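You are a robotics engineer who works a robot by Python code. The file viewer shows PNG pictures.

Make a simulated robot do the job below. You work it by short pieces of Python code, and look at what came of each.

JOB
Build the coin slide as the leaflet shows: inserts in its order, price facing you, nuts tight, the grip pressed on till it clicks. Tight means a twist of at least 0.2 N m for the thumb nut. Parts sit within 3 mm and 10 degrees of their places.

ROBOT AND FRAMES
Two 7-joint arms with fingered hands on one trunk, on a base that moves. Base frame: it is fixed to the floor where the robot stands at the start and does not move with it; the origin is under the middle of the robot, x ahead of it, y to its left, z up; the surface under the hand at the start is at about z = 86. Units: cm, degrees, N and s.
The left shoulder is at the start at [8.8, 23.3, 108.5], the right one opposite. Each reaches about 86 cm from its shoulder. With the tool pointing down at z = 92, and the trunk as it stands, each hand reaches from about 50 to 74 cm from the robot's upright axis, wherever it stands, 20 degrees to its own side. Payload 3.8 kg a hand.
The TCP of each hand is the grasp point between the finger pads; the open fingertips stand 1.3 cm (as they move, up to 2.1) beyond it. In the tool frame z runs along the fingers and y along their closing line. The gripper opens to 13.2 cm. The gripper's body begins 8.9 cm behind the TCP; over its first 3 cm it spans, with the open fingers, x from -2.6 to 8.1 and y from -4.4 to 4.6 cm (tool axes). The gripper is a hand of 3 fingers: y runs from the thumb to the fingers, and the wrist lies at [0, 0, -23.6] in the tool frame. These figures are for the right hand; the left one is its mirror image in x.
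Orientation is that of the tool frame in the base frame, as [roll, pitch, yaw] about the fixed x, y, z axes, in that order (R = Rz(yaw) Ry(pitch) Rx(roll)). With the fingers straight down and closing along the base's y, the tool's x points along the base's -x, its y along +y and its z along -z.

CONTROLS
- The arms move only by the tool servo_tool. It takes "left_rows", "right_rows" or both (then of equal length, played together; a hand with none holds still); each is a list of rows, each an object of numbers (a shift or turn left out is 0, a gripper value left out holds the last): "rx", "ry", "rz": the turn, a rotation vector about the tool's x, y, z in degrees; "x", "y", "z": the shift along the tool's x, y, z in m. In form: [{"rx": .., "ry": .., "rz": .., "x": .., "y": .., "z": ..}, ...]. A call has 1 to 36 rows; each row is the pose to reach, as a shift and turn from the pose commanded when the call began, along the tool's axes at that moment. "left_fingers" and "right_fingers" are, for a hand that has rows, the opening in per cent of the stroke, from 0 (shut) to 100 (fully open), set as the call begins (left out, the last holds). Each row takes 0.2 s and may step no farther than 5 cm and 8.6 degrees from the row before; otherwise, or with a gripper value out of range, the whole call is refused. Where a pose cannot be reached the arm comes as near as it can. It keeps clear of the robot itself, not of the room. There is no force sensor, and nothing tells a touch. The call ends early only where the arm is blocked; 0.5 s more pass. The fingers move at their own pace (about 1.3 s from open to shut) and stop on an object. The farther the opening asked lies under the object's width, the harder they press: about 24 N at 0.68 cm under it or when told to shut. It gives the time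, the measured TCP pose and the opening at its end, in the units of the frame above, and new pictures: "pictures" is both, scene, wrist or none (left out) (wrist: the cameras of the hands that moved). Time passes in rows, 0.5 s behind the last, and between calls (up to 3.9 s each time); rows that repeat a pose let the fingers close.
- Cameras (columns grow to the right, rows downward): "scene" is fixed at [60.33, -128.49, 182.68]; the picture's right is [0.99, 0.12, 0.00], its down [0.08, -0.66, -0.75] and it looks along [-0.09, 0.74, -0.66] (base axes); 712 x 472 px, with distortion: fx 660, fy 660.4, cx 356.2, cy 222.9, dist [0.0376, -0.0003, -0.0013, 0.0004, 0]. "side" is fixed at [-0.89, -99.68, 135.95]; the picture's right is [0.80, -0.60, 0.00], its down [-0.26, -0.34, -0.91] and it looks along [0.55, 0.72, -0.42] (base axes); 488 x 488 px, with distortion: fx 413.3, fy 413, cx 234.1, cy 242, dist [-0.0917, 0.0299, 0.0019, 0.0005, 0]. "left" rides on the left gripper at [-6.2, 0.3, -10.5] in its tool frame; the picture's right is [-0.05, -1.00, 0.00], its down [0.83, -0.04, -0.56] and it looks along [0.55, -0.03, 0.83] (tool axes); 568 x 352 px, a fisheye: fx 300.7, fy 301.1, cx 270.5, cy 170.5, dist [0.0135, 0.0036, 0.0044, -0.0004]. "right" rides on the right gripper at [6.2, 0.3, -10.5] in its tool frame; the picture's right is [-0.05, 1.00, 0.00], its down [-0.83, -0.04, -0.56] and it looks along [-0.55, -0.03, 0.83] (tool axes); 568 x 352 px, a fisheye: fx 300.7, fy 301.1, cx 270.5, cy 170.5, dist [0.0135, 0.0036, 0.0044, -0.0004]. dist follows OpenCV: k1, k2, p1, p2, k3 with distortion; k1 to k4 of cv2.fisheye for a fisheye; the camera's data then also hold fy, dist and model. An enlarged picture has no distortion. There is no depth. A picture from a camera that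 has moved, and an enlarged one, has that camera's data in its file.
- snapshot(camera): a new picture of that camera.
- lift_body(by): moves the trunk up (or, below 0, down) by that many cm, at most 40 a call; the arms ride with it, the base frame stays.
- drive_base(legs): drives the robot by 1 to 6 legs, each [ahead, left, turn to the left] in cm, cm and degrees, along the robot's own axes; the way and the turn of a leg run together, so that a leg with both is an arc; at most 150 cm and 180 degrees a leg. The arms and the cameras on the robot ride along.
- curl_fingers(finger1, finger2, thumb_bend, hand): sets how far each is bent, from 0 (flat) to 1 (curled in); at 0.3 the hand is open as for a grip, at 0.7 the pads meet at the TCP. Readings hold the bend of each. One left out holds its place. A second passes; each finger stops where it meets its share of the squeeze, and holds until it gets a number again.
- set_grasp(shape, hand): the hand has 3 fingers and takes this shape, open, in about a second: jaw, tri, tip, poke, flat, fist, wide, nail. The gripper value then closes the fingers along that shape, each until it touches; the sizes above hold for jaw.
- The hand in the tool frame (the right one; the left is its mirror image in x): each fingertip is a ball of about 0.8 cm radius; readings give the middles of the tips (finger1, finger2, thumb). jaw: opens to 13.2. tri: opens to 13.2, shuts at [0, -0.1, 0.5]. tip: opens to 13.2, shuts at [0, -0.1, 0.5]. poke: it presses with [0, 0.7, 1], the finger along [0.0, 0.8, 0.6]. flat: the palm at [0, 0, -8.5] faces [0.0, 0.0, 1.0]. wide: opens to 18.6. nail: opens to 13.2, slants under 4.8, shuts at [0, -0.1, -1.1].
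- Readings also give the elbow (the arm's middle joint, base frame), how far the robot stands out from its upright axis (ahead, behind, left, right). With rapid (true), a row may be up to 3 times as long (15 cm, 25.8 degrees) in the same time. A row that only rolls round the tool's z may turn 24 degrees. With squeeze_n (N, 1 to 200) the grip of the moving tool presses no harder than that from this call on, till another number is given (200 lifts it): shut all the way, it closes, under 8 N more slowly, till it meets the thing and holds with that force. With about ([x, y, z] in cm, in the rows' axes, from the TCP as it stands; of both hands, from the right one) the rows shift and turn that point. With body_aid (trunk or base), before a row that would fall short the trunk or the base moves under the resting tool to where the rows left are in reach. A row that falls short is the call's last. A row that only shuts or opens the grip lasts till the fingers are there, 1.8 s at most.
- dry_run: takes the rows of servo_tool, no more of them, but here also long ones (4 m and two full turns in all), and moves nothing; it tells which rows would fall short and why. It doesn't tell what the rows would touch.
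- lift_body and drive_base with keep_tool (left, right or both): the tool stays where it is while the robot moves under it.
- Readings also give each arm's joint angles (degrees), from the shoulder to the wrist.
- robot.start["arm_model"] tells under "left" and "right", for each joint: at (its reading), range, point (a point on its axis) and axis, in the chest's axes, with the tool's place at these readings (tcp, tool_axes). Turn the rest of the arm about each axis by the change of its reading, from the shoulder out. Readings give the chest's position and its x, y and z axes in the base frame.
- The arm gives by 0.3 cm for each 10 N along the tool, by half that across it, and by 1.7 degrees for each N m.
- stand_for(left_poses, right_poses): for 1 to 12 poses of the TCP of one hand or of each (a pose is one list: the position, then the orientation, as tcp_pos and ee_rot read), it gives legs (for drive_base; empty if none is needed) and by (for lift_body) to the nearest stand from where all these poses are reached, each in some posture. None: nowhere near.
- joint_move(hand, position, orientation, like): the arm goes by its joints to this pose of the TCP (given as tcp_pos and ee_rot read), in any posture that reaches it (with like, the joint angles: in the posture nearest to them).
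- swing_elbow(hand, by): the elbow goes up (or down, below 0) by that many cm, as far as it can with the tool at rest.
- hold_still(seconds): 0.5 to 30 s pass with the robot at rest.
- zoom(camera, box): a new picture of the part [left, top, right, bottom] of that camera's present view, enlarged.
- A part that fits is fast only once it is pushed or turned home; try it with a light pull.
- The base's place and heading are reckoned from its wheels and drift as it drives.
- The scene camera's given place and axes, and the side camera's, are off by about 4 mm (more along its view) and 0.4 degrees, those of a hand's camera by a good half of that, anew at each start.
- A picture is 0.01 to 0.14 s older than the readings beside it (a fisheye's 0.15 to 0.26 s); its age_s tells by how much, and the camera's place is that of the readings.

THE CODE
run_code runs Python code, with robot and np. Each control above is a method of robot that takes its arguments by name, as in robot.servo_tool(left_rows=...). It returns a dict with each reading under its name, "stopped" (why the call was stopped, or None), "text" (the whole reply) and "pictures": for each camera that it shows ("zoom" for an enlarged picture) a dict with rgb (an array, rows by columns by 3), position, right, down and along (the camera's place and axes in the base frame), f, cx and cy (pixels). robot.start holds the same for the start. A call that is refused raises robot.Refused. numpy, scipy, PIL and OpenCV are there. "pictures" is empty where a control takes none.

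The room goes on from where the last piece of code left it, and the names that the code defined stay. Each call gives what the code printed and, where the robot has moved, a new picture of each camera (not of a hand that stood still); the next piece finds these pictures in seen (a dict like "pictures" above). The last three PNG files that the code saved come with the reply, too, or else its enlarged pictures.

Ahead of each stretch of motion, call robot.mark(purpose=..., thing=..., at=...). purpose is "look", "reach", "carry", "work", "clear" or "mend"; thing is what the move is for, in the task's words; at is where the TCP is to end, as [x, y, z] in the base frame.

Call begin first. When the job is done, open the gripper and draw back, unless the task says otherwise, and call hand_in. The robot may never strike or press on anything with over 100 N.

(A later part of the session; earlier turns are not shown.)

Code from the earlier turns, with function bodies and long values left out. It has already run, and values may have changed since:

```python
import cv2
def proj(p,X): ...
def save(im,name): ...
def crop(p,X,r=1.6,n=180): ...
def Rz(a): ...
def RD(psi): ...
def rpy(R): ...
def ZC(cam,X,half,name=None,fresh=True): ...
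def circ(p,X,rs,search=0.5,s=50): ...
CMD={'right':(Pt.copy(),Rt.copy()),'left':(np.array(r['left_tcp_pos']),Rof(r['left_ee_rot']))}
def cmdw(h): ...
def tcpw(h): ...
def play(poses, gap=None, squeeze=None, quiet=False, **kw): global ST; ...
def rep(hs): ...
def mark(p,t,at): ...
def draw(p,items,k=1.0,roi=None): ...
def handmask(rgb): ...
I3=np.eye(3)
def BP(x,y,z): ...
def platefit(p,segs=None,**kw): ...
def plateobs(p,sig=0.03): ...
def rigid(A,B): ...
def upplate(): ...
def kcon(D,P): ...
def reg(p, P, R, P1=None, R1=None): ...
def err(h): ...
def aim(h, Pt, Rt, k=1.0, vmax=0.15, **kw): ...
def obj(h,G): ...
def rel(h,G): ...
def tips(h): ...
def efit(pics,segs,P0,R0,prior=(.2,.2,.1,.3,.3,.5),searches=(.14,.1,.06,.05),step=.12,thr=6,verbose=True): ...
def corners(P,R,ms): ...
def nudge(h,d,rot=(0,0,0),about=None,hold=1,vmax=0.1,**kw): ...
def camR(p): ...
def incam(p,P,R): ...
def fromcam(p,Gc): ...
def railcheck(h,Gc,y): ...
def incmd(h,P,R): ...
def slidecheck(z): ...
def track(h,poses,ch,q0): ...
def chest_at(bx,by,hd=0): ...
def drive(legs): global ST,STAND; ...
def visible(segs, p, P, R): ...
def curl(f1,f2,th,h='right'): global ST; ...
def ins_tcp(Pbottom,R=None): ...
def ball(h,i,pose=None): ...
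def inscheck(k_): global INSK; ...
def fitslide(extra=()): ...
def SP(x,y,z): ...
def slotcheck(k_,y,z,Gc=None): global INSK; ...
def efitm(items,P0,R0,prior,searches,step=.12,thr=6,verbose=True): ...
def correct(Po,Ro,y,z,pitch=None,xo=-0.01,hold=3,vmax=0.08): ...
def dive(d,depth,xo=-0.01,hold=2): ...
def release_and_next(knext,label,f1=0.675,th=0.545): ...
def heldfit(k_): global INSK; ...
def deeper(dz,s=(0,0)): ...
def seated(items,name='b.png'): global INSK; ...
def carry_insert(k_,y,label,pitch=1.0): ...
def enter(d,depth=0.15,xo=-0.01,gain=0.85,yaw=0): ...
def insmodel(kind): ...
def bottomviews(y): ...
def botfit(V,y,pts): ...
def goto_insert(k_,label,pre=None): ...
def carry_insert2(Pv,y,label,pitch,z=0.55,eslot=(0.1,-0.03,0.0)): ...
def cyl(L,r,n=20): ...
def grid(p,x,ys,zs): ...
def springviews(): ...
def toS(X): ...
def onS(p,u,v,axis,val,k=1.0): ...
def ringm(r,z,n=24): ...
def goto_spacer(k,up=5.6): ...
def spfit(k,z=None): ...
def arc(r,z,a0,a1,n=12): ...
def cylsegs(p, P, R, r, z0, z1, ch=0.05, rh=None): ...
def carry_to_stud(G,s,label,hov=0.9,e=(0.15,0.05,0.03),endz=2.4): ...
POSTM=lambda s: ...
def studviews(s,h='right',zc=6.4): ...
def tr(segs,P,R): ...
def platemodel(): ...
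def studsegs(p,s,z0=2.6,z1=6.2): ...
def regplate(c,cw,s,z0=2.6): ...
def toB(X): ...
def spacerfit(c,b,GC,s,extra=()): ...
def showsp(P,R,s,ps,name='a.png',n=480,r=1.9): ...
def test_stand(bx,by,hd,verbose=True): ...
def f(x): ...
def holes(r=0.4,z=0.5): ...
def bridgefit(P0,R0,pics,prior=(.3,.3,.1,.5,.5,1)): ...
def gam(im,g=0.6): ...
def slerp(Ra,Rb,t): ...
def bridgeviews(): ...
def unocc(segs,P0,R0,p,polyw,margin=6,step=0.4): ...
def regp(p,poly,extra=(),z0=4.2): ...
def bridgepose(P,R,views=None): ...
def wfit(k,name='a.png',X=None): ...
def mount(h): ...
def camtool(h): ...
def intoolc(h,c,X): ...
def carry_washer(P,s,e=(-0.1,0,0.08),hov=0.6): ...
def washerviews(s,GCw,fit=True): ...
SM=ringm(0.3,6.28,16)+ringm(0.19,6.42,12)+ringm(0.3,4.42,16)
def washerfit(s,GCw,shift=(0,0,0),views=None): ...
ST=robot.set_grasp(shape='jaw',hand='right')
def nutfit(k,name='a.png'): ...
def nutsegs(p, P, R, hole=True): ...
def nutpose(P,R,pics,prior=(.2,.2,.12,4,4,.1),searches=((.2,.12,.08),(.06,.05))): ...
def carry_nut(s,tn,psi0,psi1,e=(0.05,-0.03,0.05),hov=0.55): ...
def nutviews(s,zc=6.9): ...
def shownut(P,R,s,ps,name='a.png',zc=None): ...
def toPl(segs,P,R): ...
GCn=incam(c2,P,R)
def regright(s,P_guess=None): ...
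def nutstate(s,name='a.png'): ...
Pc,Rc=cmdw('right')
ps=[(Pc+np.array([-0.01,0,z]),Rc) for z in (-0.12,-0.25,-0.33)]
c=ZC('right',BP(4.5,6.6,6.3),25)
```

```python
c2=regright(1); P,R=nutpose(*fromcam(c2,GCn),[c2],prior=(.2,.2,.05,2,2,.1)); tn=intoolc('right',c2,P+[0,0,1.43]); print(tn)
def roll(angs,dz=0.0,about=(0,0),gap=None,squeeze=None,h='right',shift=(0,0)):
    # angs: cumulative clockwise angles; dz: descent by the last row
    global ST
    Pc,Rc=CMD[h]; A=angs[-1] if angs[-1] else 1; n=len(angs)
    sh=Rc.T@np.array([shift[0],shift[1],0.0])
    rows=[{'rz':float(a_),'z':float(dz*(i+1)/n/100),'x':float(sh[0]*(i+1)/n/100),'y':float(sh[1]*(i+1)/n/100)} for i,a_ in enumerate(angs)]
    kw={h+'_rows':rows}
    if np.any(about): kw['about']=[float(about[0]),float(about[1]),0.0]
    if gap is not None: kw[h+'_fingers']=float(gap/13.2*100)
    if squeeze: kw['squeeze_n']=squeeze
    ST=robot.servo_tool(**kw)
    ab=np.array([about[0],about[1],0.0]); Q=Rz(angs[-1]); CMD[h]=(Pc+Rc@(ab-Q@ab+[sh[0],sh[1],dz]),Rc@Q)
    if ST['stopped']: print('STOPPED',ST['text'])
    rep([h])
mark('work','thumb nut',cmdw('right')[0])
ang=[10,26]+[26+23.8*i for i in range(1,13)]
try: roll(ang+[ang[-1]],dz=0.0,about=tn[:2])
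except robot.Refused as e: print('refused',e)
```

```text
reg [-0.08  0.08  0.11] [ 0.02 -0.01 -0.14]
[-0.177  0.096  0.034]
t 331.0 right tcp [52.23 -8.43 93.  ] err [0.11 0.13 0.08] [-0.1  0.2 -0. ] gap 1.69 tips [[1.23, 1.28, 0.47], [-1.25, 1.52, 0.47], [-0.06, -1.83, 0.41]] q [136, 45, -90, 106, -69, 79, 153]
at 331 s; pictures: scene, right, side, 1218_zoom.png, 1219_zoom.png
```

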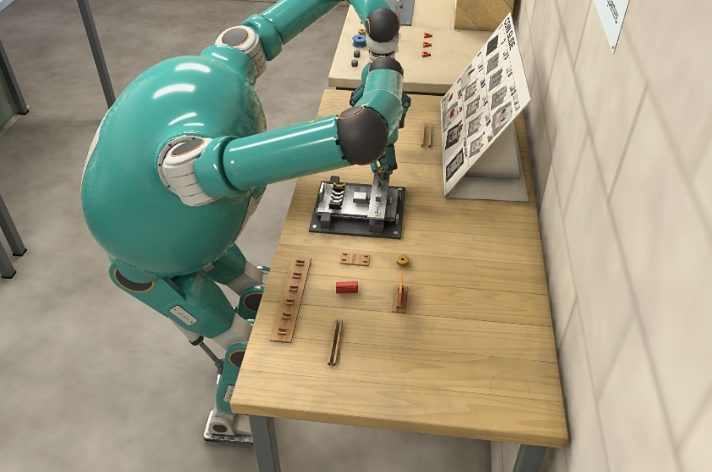

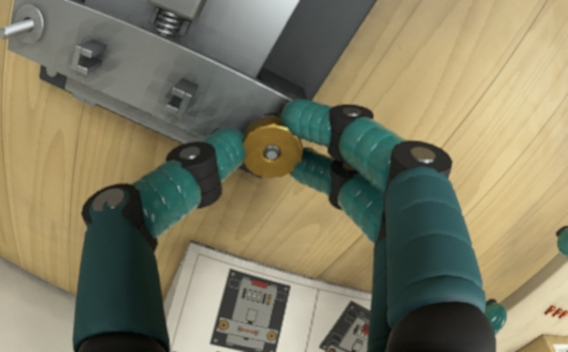

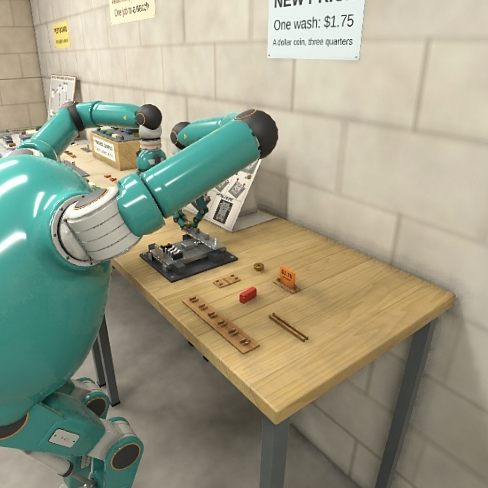

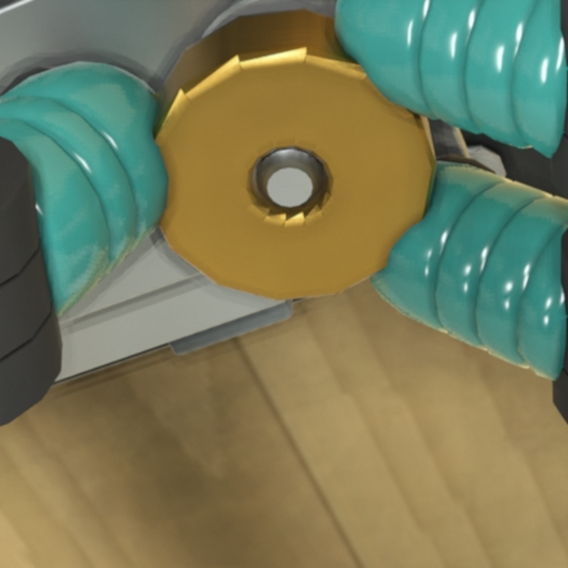

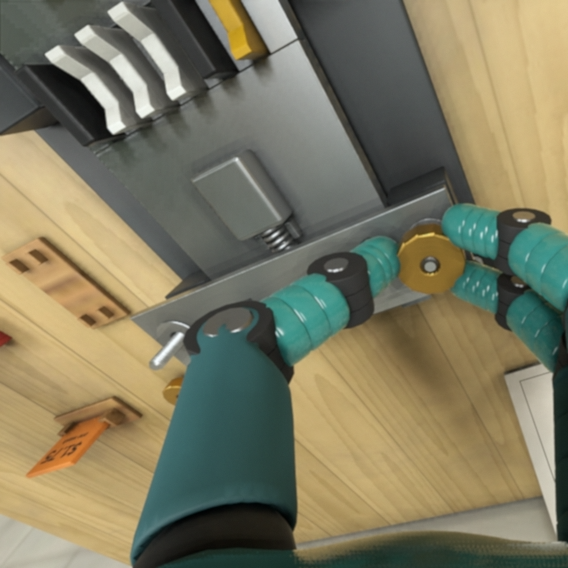

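```python
def nutlook(s,name='b.png'):
    Pt,Rt=tcpw('right'); c=ZC('right',Pt+Rt@[0,0,0.2],25); X=BP(4.5,6.6*s,5.6); a=ZC('side',X,11); b=ZC('scene',X,15); l=ZC('left',X,25)
    ps=[crop(p,X,2.0,400) for p in(a,b,l)]
    its=lambda p:[(SM,BP(4.5,6.6*s,0),I3,(0,0,255)),(nutsegs(p,BP(4.5,6.6*s,4.57),I3,False),BP(4.5,6.6*s,4.57),I3,(255,0,0))]
    save(np.hstack([cv2.resize(c['rgb'],(400,400),interpolation=cv2.INTER_AREA)]+[draw(p,its(p)) for p in ps]),name); return c,a,b,l
c,a,b,l=nutlook(1)
for p in (a,b,l):
    P,R=efitm([(p,nutsegs(p,BP(4.5,6.6,4.85),I3))],BP(4.5,6.6,4.85),I3,prior=(.03,.03,.3,.3,.3,.1),searches=(.2,.12,.08,.05),thr=1.5,step=.05,verbose=False); print(p['cam'],(toB(P)-[4.5,6.6,4.57]).round(3))
save(c['rgb'],'a.png')
```

```text
side [ 0.002 -0.002  0.243]
scene [0.009 0.    0.282]
left [0.014 0.004 0.243]
at 331 s; pictures: b.png, a.png
```

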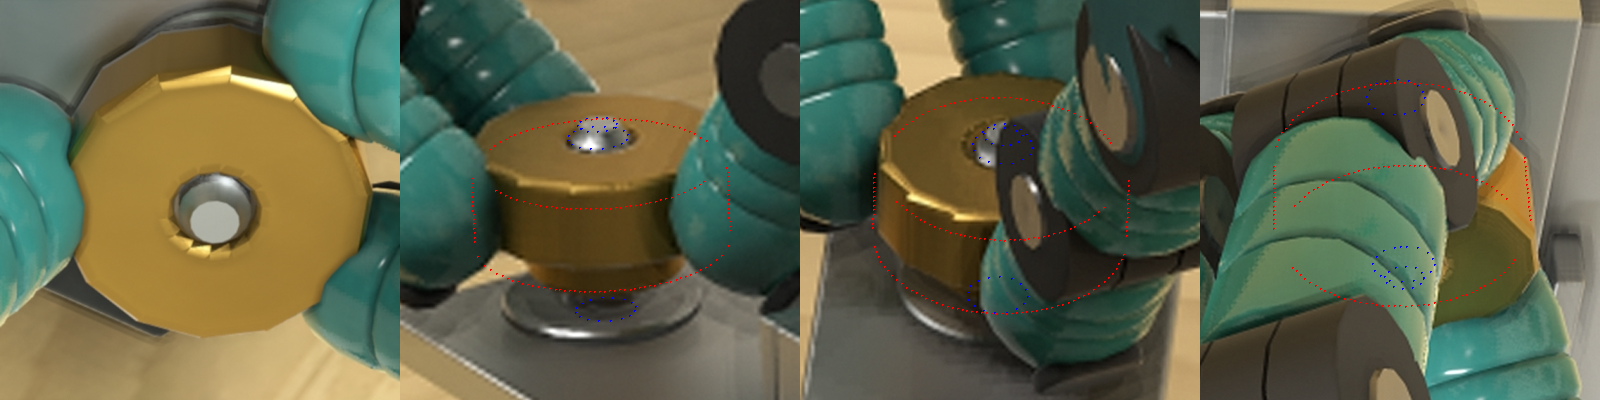

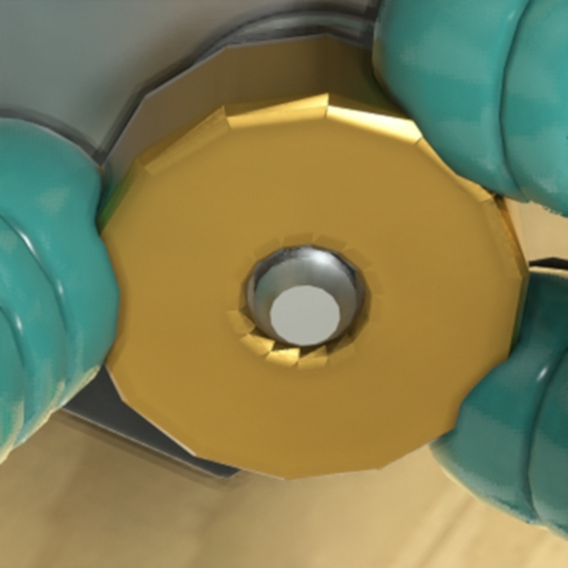

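```python
def rollrows(rows_,gap=None,squeeze=None,h='right'):
    # rows_: (clockwise angle, world shift [cm]) cumulative
    global ST
    Pc,Rc=CMD[h]
    rows=[dict(rz=float(a_),**{k:float(v/100) for k,v in zip('xyz',Rc.T@np.array(s_,float))}) for a_,s_ in rows_]
    kw={h+'_rows':rows}
    if gap is not None: kw[h+'_fingers']=float(gap/13.2*100)
    if squeeze: kw['squeeze_n']=squeeze
    ST=robot.servo_tool(**kw); CMD[h]=(Pc+np.array(rows_[-1][1],float),Rc@Rz(rows_[-1][0]))
    if ST['stopped']: print('STOPPED',ST['text'])
    rep([h])
def windback(A=310,shift=(0,0,0),lift=0.4,gap=2.9):
    n=int(np.ceil(A/23.9)); sh=np.array(shift,float)
    rollrows([(0,(0,0,0))]+[(-A*i/n,sh*min(1,i/3)+[0,0,lift*min(1,i/3,(n-i)/3)]) for i in range(1,n+1)],gap=gap)
def stroke(A=310,squeeze=10,dz=0.0,step=23.9,hold=1):
    n=int(np.ceil(A/step)); rollrows([(0,(0,0,0))],gap=0,squeeze=squeeze)
    rollrows([(A*i/n,(0,0,-dz*i/n)) for i in range(1,n+1)]+[(A,(0,0,-dz))]*hold)
Pc,Rc=CMD['right']
windback(310,shift=Rc@[-0.15,0.08,0]+[0,0,0.08])
c,a,b,l=nutlook(1)
```

```text
t 335.0 right tcp [52.3  -8.5  93.05] err [ 0.08 -0.08  0.05] [ 0.  -0.2  0.4] gap 2.96 tips [[1.14, 2.39, 0.48], [-1.23, 2.29, 0.57], [0.04, -2.38, 0.38]] q [118, 41, -66, 106, -82, 98, -152]
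at 335 s; pictures: scene, right, side, b.png
```

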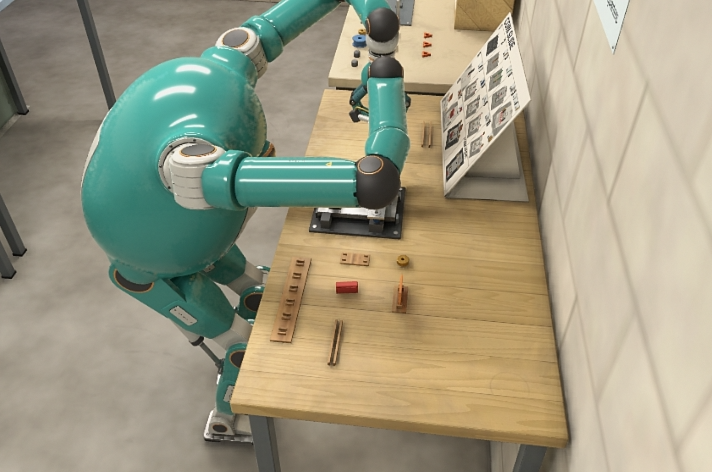

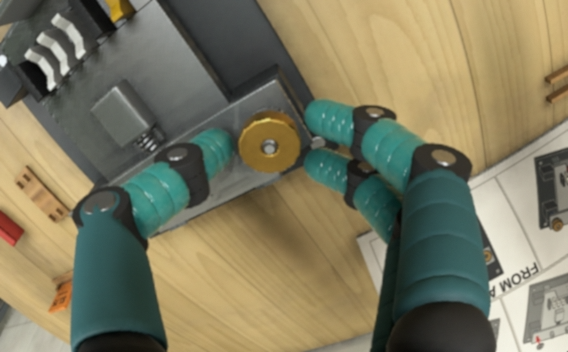

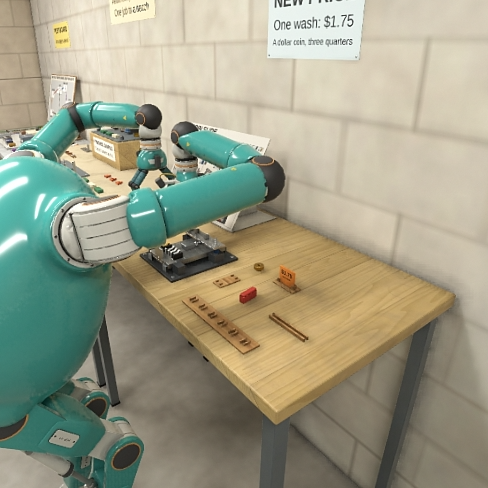

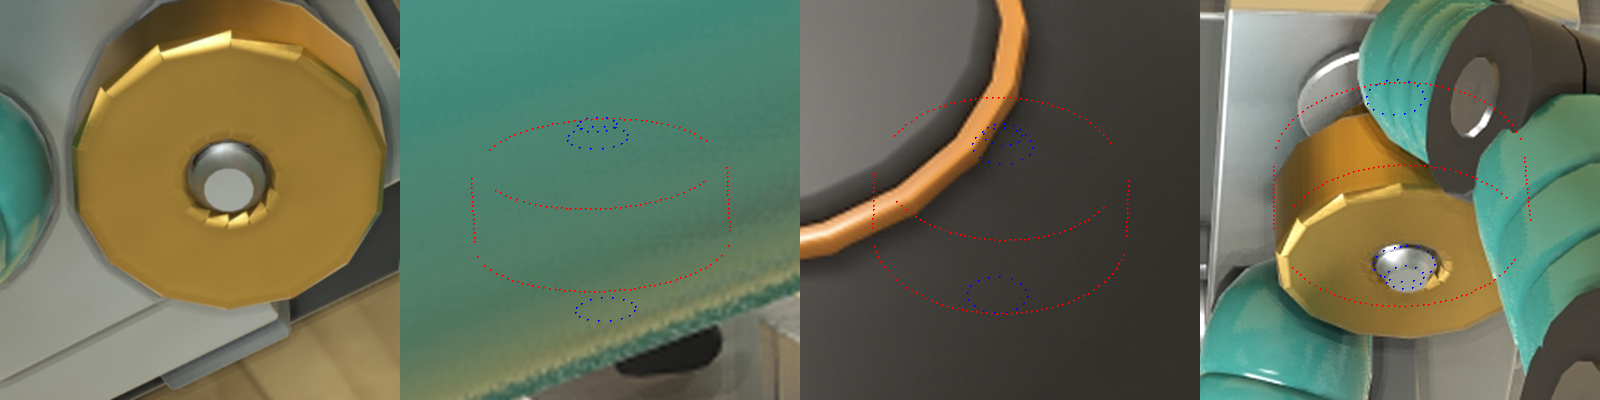

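```python
stroke(310,squeeze=12,dz=0.03)
c,a,b,l=nutlook(1)
def nutgap(s,ps,g0=0.15):
    for p in ps:
        P0=BP(4.5,6.6*s,4.57+g0); P,R=efitm([(p,nutsegs(p,P0,I3))],P0,I3,prior=(.03,.03,.3,.3,.3,.1),searches=(.2,.12,.08,.05),thr=1.5,step=.05,verbose=False); print(p['cam'],(toB(P)-[4.5,6.6*s,4.57]).round(3))
nutgap(1,(a,b))
```

```text
t 336.1 right tcp [52.31 -8.54 93.01] err [ 0.09 -0.12  0.01] [ 0.1 -0.   0.1] gap 1.74 tips [[1.17, 1.72, 0.5], [-1.19, 1.37, 0.55], [-0.01, -1.78, 0.4]] q [118, 41, -66, 106, -82, 98, -152]
t 339.2 right tcp [52.33 -8.4  92.94] err [ 0.11  0.02 -0.03] [-0.  -0.4  0.3] gap 1.77 tips [[1.3, 1.65, 0.4], [-1.19, 1.37, 0.55], [0.05, -1.78, 0.5]] q [135, 45, -88, 106, -70, 80, 153]
side [ 0.006 -0.003  0.166]
scene [0.011 0.001 0.167]
at 339 s; pictures: scene, right, side, b.png
```

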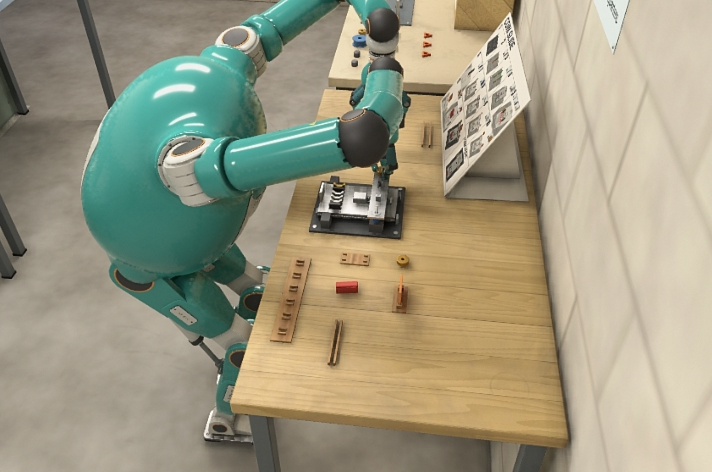

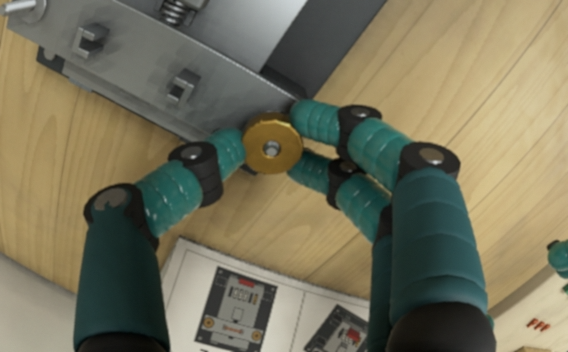

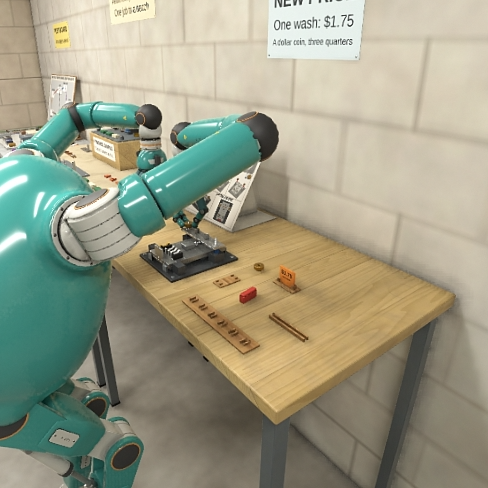

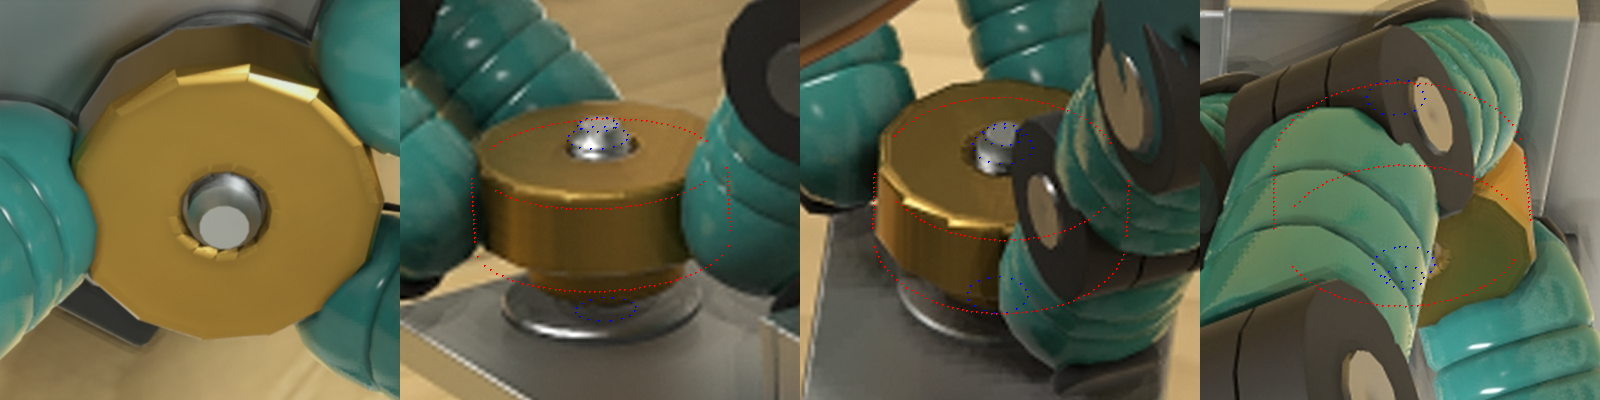

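```python
windback(310,shift=RD(340)@[0.07,0,0])
stroke(310,squeeze=14,dz=0.02)
c,a,b,l=nutlook(1); nutgap(1,(a,b),0.08)
```

```text
t 343.0 right tcp [52.21 -8.32 93.  ] err [0.06 0.07 0.03] [0.2 0.  0.4] gap 2.81 tips [[1.21, 2.2, 0.58], [-1.18, 2.22, 0.5], [-0.06, -2.29, 0.42]] q [117, 41, -65, 106, -82, 98, -152]
t 344.1 right tcp [52.2  -8.36 92.97] err [0.05 0.03 0.  ] [0.  0.1 0.3] gap 1.8 tips [[1.23, 1.49, 0.52], [-1.26, 1.47, 0.56], [0.02, -1.86, 0.39]] q [117, 41, -65, 106, -82, 98, -152]
t 347.9 right tcp [52.23 -8.49 92.94] err [ 0.08 -0.1  -0.01] [-0.4  0.   0.2] gap 1.69 tips [[1.23, 1.49, 0.52], [-1.26, 1.47, 0.56], [0.03, -1.8, 0.47]] q [135, 45, -88, 106, -70, 81, 154]
side [ 0.003 -0.002  0.08 ]
scene [0.01  0.001 0.096]
at 348 s; pictures: scene, side, b.png
```

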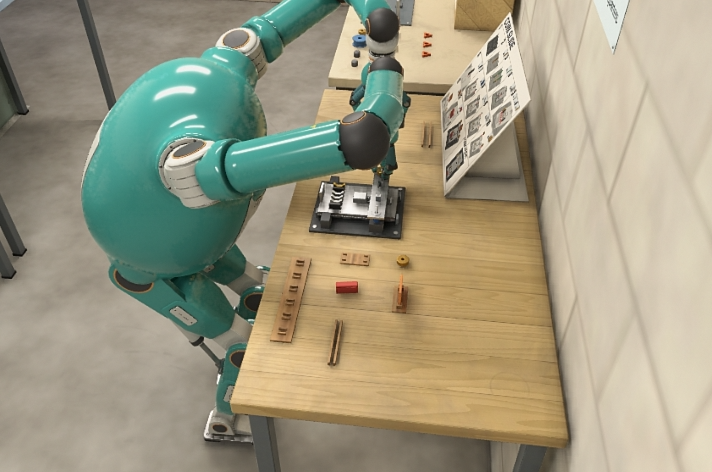

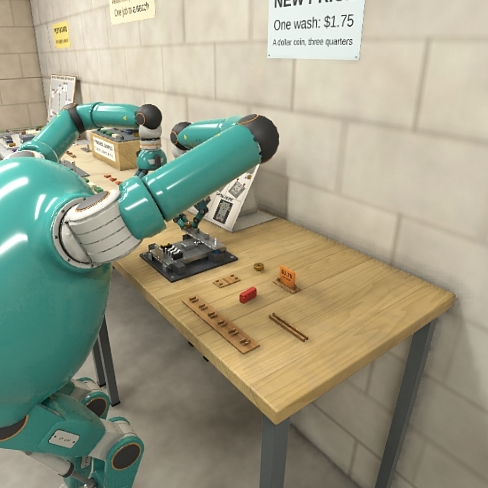

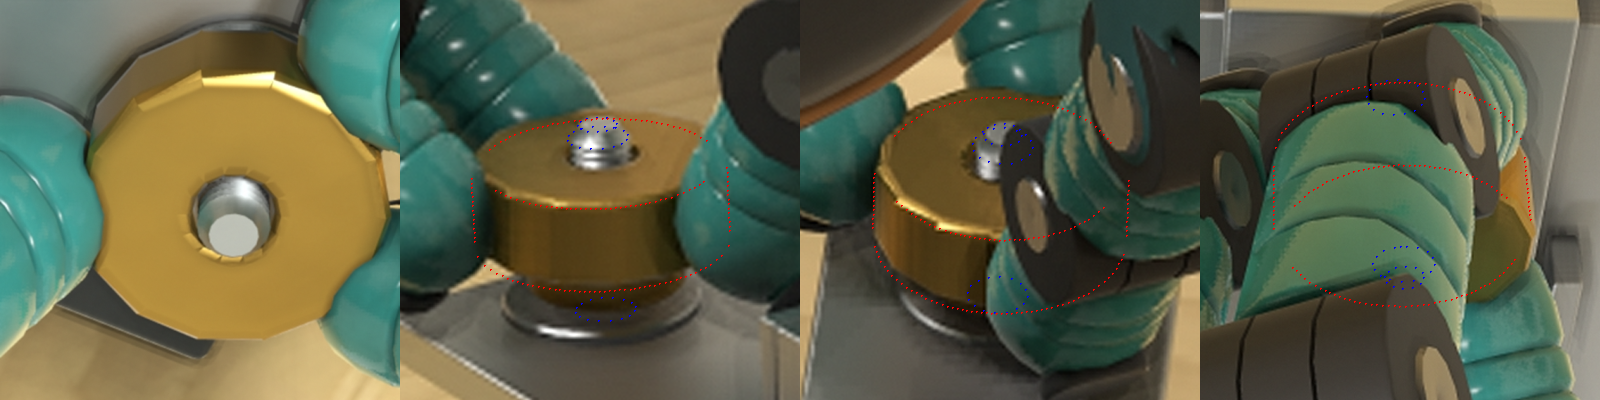

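```python
windback(310)
rollrows([(0,(0,0,0))],gap=0,squeeze=18)
Pt,Rt=tcpw('right'); cA=ZC('right',Pt+Rt@[0,0,0.3],27)
rollrows([(310*i/14,(0,0,0)) for i in range(1,15)]+[(310,(0,0,0))])
c,a,b,l=nutlook(1); nutgap(1,(a,b),0.0)
Pt,Rt=tcpw('right'); cB=ZC('right',Pt+Rt@[0,0,0.3],27); save(np.hstack([cA['rgb'],cB['rgb']]),'a.png')
```

```text
t 351.8 right tcp [52.13 -8.29 93.11] err [-0.02  0.11  0.16] [ 0.1 -0.3  0.5] gap 2.93 tips [[1.2, 2.24, 0.5], [-1.23, 2.2, 0.44], [-0.02, -2.45, 0.43]] q [116, 40, -65, 106, -83, 99, -152]
t 353.1 right tcp [52.12 -8.27 93.09] err [-0.03  0.13  0.14] [ 0.1 -0.1  0.2] gap 1.72 tips [[1.19, 1.34, 0.54], [-1.27, 1.47, 0.53], [0.02, -2.01, 0.41]] q [116, 40, -65, 106, -83, 99, -152]
t 356.3 right tcp [52.1  -8.45 93.02] err [-0.05 -0.05  0.07] [ 0.2 -0.1  0.4] gap 1.67 tips [[1.17, 1.07, 0.44], [-1.2, 1.4, 0.51], [0.02, -1.86, 0.4]] q [132, 45, -85, 107, -72, 82, 154]
side [ 0.005 -0.003 -0.007]
scene [ 0.024  0.002 -0.033]
at 356 s; pictures: scene, side, b.png, a.png
```

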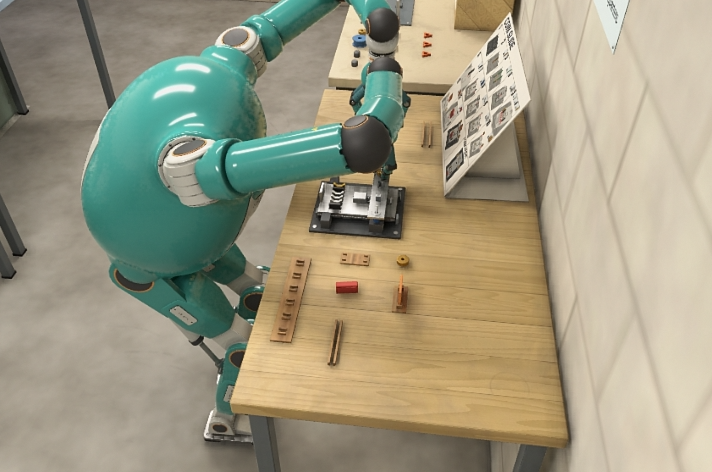

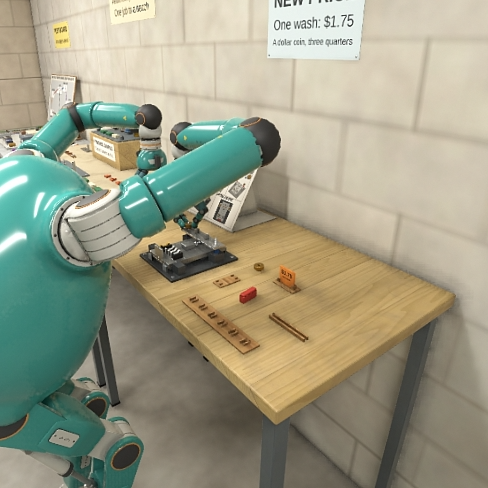

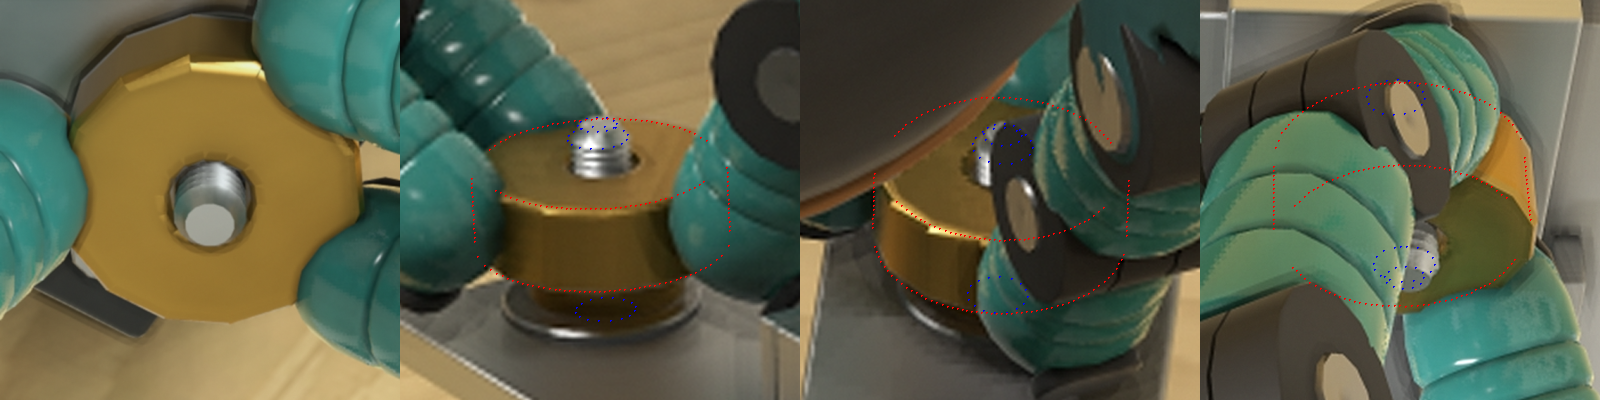

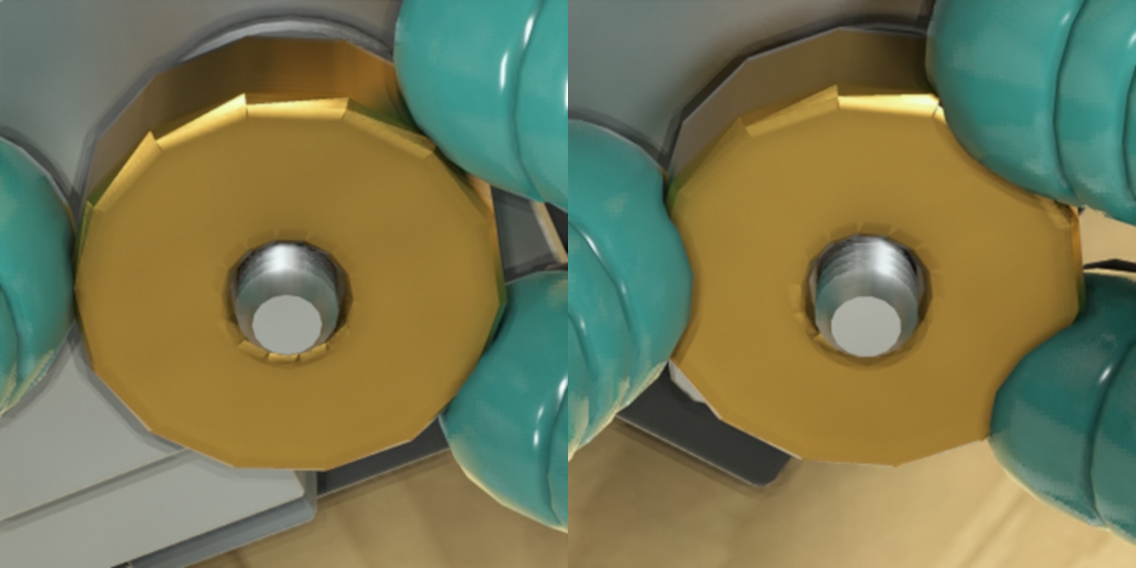

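```python
windback(94,shift=(0.03,0,-0.1),lift=0.0)
rollrows([(0,(0,0,0))]*2,gap=0,squeeze=20)
def nutangle(name=None):
    # facet phase of the nut in the world (degrees, mod 360/14), from the hand camera
    Pt,Rt=tcpw('right'); c=ZC('right',Pt+Rt@[0,0,0.3],27); return c
cA=nutangle(); e0=rpy(err('right')[1])[2]
rollrows([(10*i,(0,0,0)) for i in range(1,6)]+[(50,(0,0,0))]*2)
cB=nutangle(); print('yaw lag',e0,rpy(err('right')[1])[2])
save(np.hstack([cA['rgb'],cB['rgb']]),'a.png')
```

```text
t 359.2 right tcp [52.03 -8.29 92.87] err [-0.15  0.1   0.02] [-0.2 -0.1  0.3] gap 2.99 tips [[1.15, 2.24, 0.51], [-1.23, 2.35, 0.57], [0.01, -2.45, 0.46]] q [126, 44, -77, 106, -76, 88, 62]
t 360.7 right tcp [52.17 -8.41 92.89] err [-0.01 -0.01  0.04] [-0.2 -0.1  0.3] gap 1.88 tips [[1.23, 1.35, 0.36], [-1.23, 1.21, 0.3], [0.03, -1.92, 0.36]] q [126, 44, -78, 106, -76, 88, 62]
t 362.3 right tcp [52.19 -8.36 92.86] err [0.01 0.04 0.01] [0.1 0.2 0.3] gap 1.87 tips [[1.23, 1.35, 0.36], [-1.23, 1.21, 0.3], [0.03, -1.92, 0.36]] q [129, 44, -82, 106, -74, 85, 111]
yaw lag 0.2858389348813455 0.2857816195262627
at 362 s; pictures: scene, right, side, a.png
```

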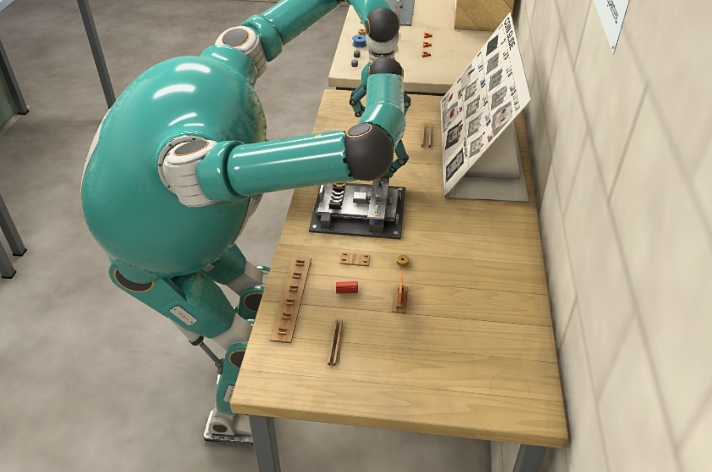

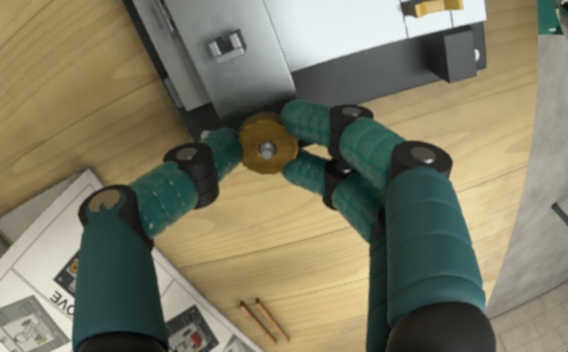

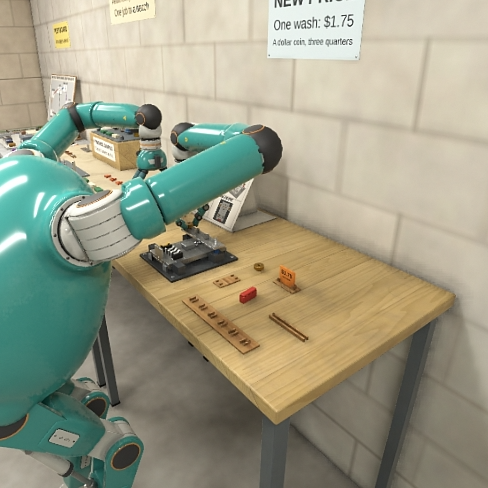

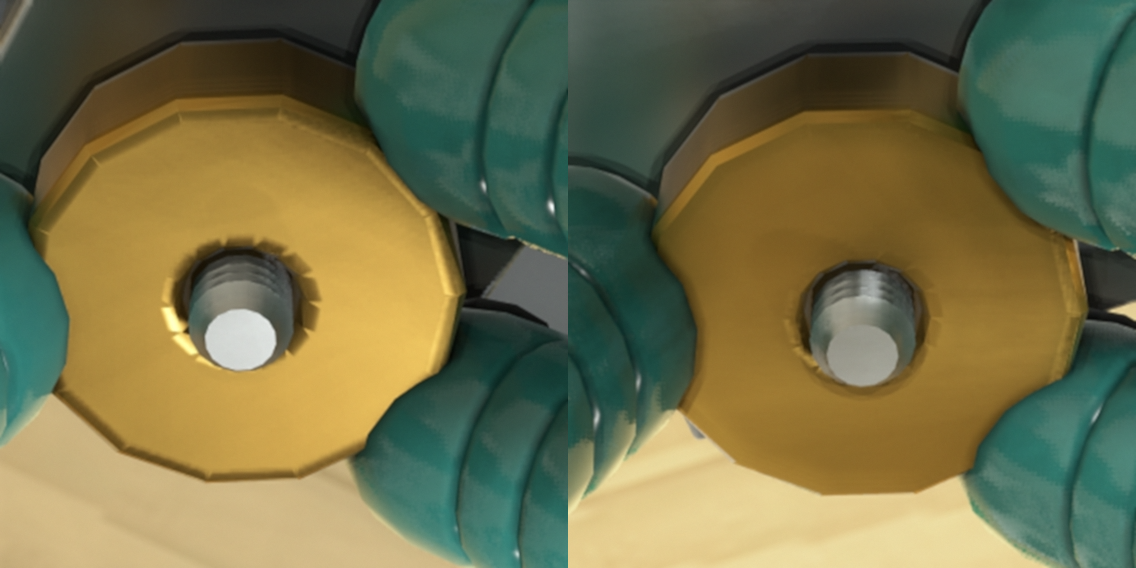

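```python
rollrows([(9.6*i,(0,0,0)) for i in range(1,5)]+[(38.4,(0,0,0))]*2)
cC=nutangle(); print('yaw lag',rpy(err('right')[1])[2])
save(np.hstack([cB['rgb'],cC['rgb']]),'a.png')
c,a,b,l=nutlook(1); nutgap(1,(a,b),0.0)
```

```text
t 363.6 right tcp [52.22 -8.36 92.91] err [0.04 0.04 0.06] [ 0.1 -0.   0.2] gap 1.84 tips [[1.15, 1.32, 0.52], [-1.22, 1.19, 0.5], [0.03, -1.92, 0.36]] q [132, 44, -85, 106, -72, 82, 149]
yaw lag 0.1857355884741388
side [ 0.005 -0.003 -0.039]
scene [ 0.013  0.001 -0.03 ]
at 364 s; pictures: scene, right, side, a.png, b.png
```

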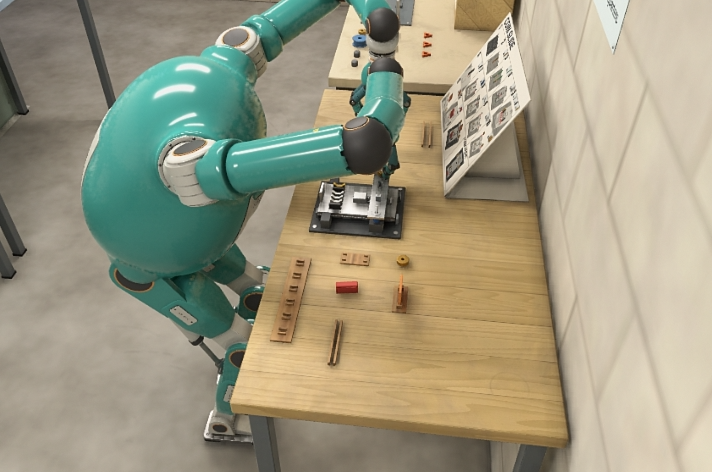

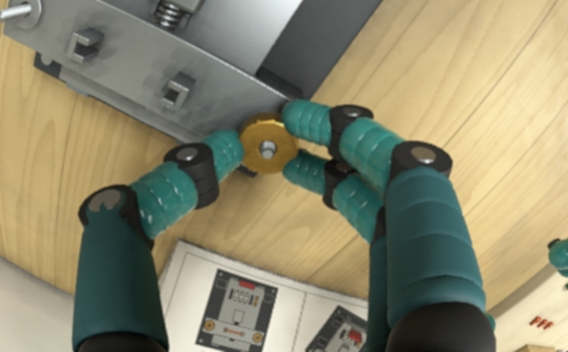

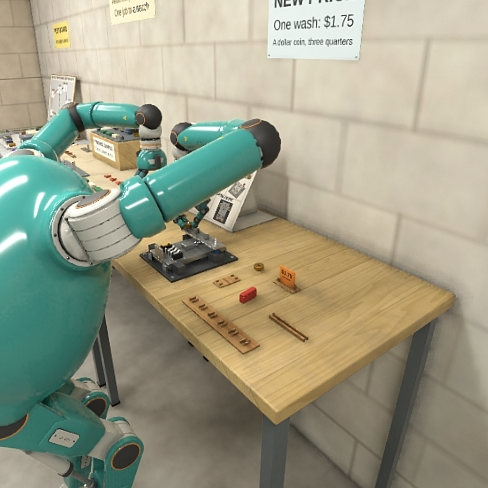

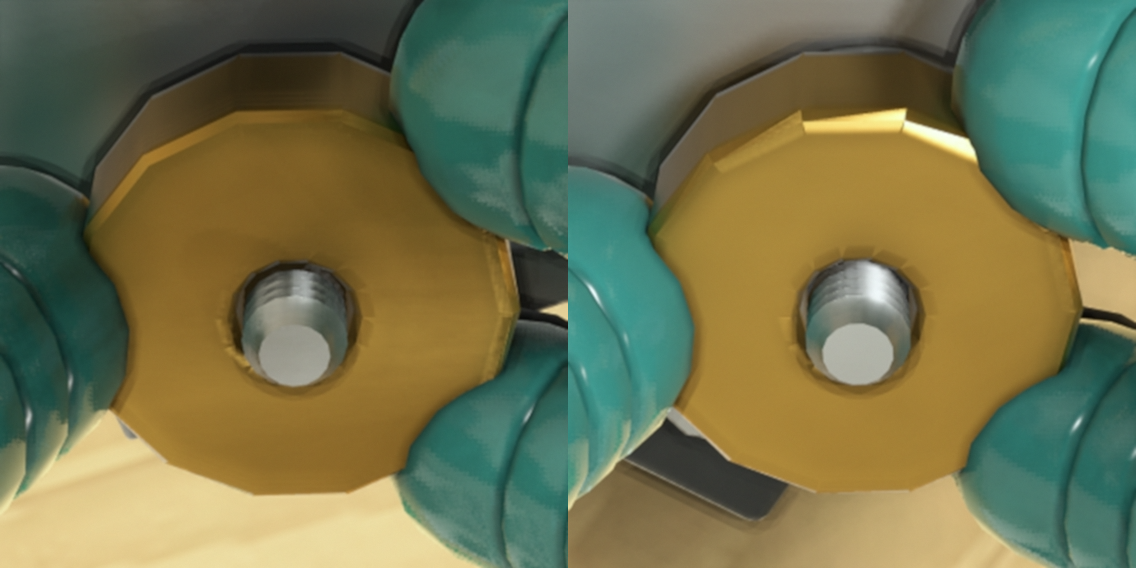

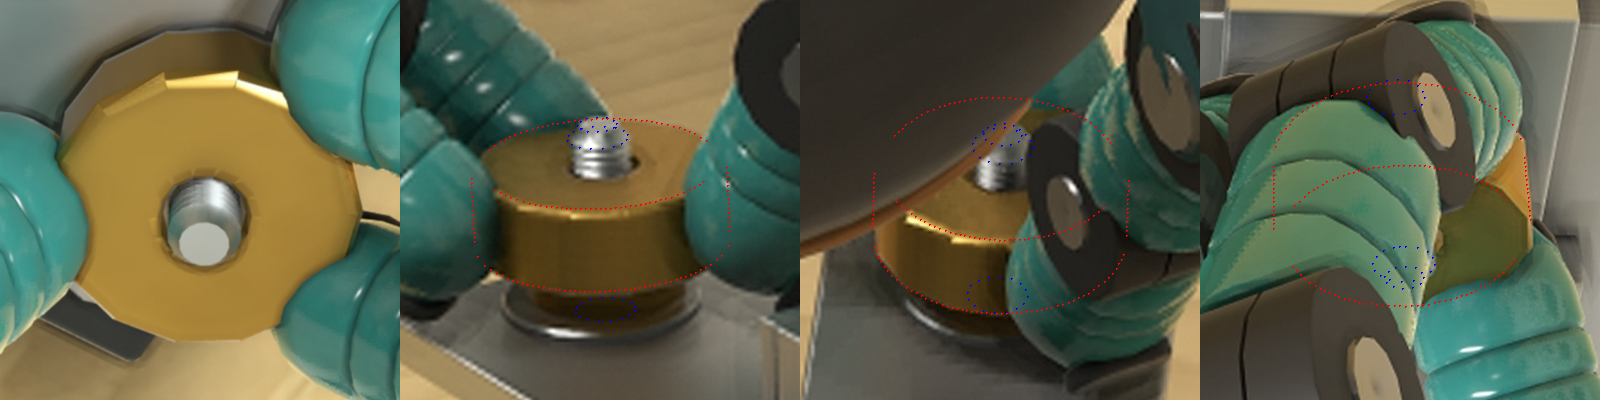

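```python
def phase(c):
    # facet phase of the nut in the hand's frame
    Pt,Rt=tcpw('right'); X=Pt+Rt@[0,0,0.33]; Y,_=circ(c,X,[0.36,1.22],0.5)
    best=[]
    f=cv2.GaussianBlur(c['rgb'].astype(np.float32),(0,0),1.2); hm=handmask(c['rgb'])
    th=np.radians(np.arange(0,360,1.0)); rr=np.arange(1.10,1.36,0.005); out=[]
    for t in th:
        pts=Y+np.outer(rr,Rt@[np.cos(t),np.sin(t),0])-[0,0,0.06]; uv=proj(c,pts).astype(np.float32)
        if uv.min()<2 or uv.max()>565 or hm[uv[:,1].astype(int),uv[:,0].astype(int)].any(): out.append(np.nan); continue
        v=cv2.remap(f,uv[None,:,0],uv[None,:,1],cv2.INTER_LINEAR)[0]; g=np.linalg.norm(np.diff(v,axis=0),axis=1); out.append(rr[g.argmax()])
    out=np.array(out); ok=~np.isnan(out); A=np.stack([np.ones(360),np.cos(th),np.sin(th),np.cos(2*th),np.sin(2*th),np.cos(14*th),np.sin(14*th)],1)
    x=np.linalg.lstsq(A[ok],out[ok],rcond=None)[0]; return np.degrees(np.arctan2(x[6],x[5]))/14,np.hypot(x[5],x[6]),ok.sum()
windback(305,shift=(0,0,0.06))
rollrows([(0,(0,0,0))]*2,gap=0,squeeze=20)
ims=[nutangle()]; print('start',phase(ims[0]))
for k in range(3):
    rollrows([(18*i,(0,0,0)) for i in range(1,6)]+[(90,(0,0,0))])
    lag=rpy(err('right')[1])[2]; ims.append(nutangle()); print('yaw lag',round(lag,2),phase(ims[-1]))
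    if lag>0.6: break
save(np.hstack([cv2.resize(p['rgb'],(400,400),interpolation=cv2.INTER_AREA) for p in ims]),'a.png')
```

```text
t 367.7 right tcp [52.25 -8.38 93.12] err [0.07 0.01 0.21] [-0.1 -0.2  0.4] gap 2.82 tips [[1.24, 2.2, 0.5], [-1.14, 2.21, 0.45], [-0.01, -2.3, 0.4]] q [115, 40, -64, 106, -83, 100, -152]
t 369.2 right tcp [52.18 -8.5  92.92] err [-0.   -0.1   0.01] [-0.2 -0.2  0.4] gap 1.75 tips [[1.25, 1.53, 0.5], [-1.21, 1.51, 0.45], [-0.01, -1.69, 0.42]] q [115, 40, -64, 106, -83, 100, -152]
start (np.float64(-11.929896389621405), np.float64(0.016230356703611153), np.int64(192))
t 370.6 right tcp [52.09 -8.2  92.94] err [-0.1   0.2   0.03] [-0.1  0.1 -0. ] gap 1.72 tips [[1.25, 1.53, 0.5], [-1.21, 1.51, 0.45], [-0.01, -1.69, 0.42]] q [120, 42, -68, 106, -80, 96, -62]
yaw lag -0.01 (np.float64(-7.984562668138237), np.float64(0.0030822998254755535), np.int64(199))
t 372.0 right tcp [52.53 -8.3  92.99] err [0.35 0.09 0.08] [ 0.1 -0.1 -0.2] gap 1.66 tips [[1.28, 1.36, 0.39], [-1.21, 1.73, 0.61], [-0.01, -1.69, 0.42]] q [123, 43, -73, 106, -78, 91, 26]
yaw lag -0.21 (np.float64(-11.15292955425092), np.float64(0.0025071808517300094), np.int64(202))
t 373.4 right tcp [52.16 -8.95 92.86] err [-0.02 -0.55 -0.05] [-0.2 -0.2  0.4] gap 1.52 tips [[1.26, 0.5, 0.14], [-1.22, 1.93, 0.58], [0.05, -1.61, 0.42]] q [128, 45, -81, 107, -74, 86, 115]
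yaw lag 0.39 (np.float64(-2.632619819870834), np.float64(0.0132943462054638), np.int64(173))
at 373 s; pictures: scene, right, side, a.png
```

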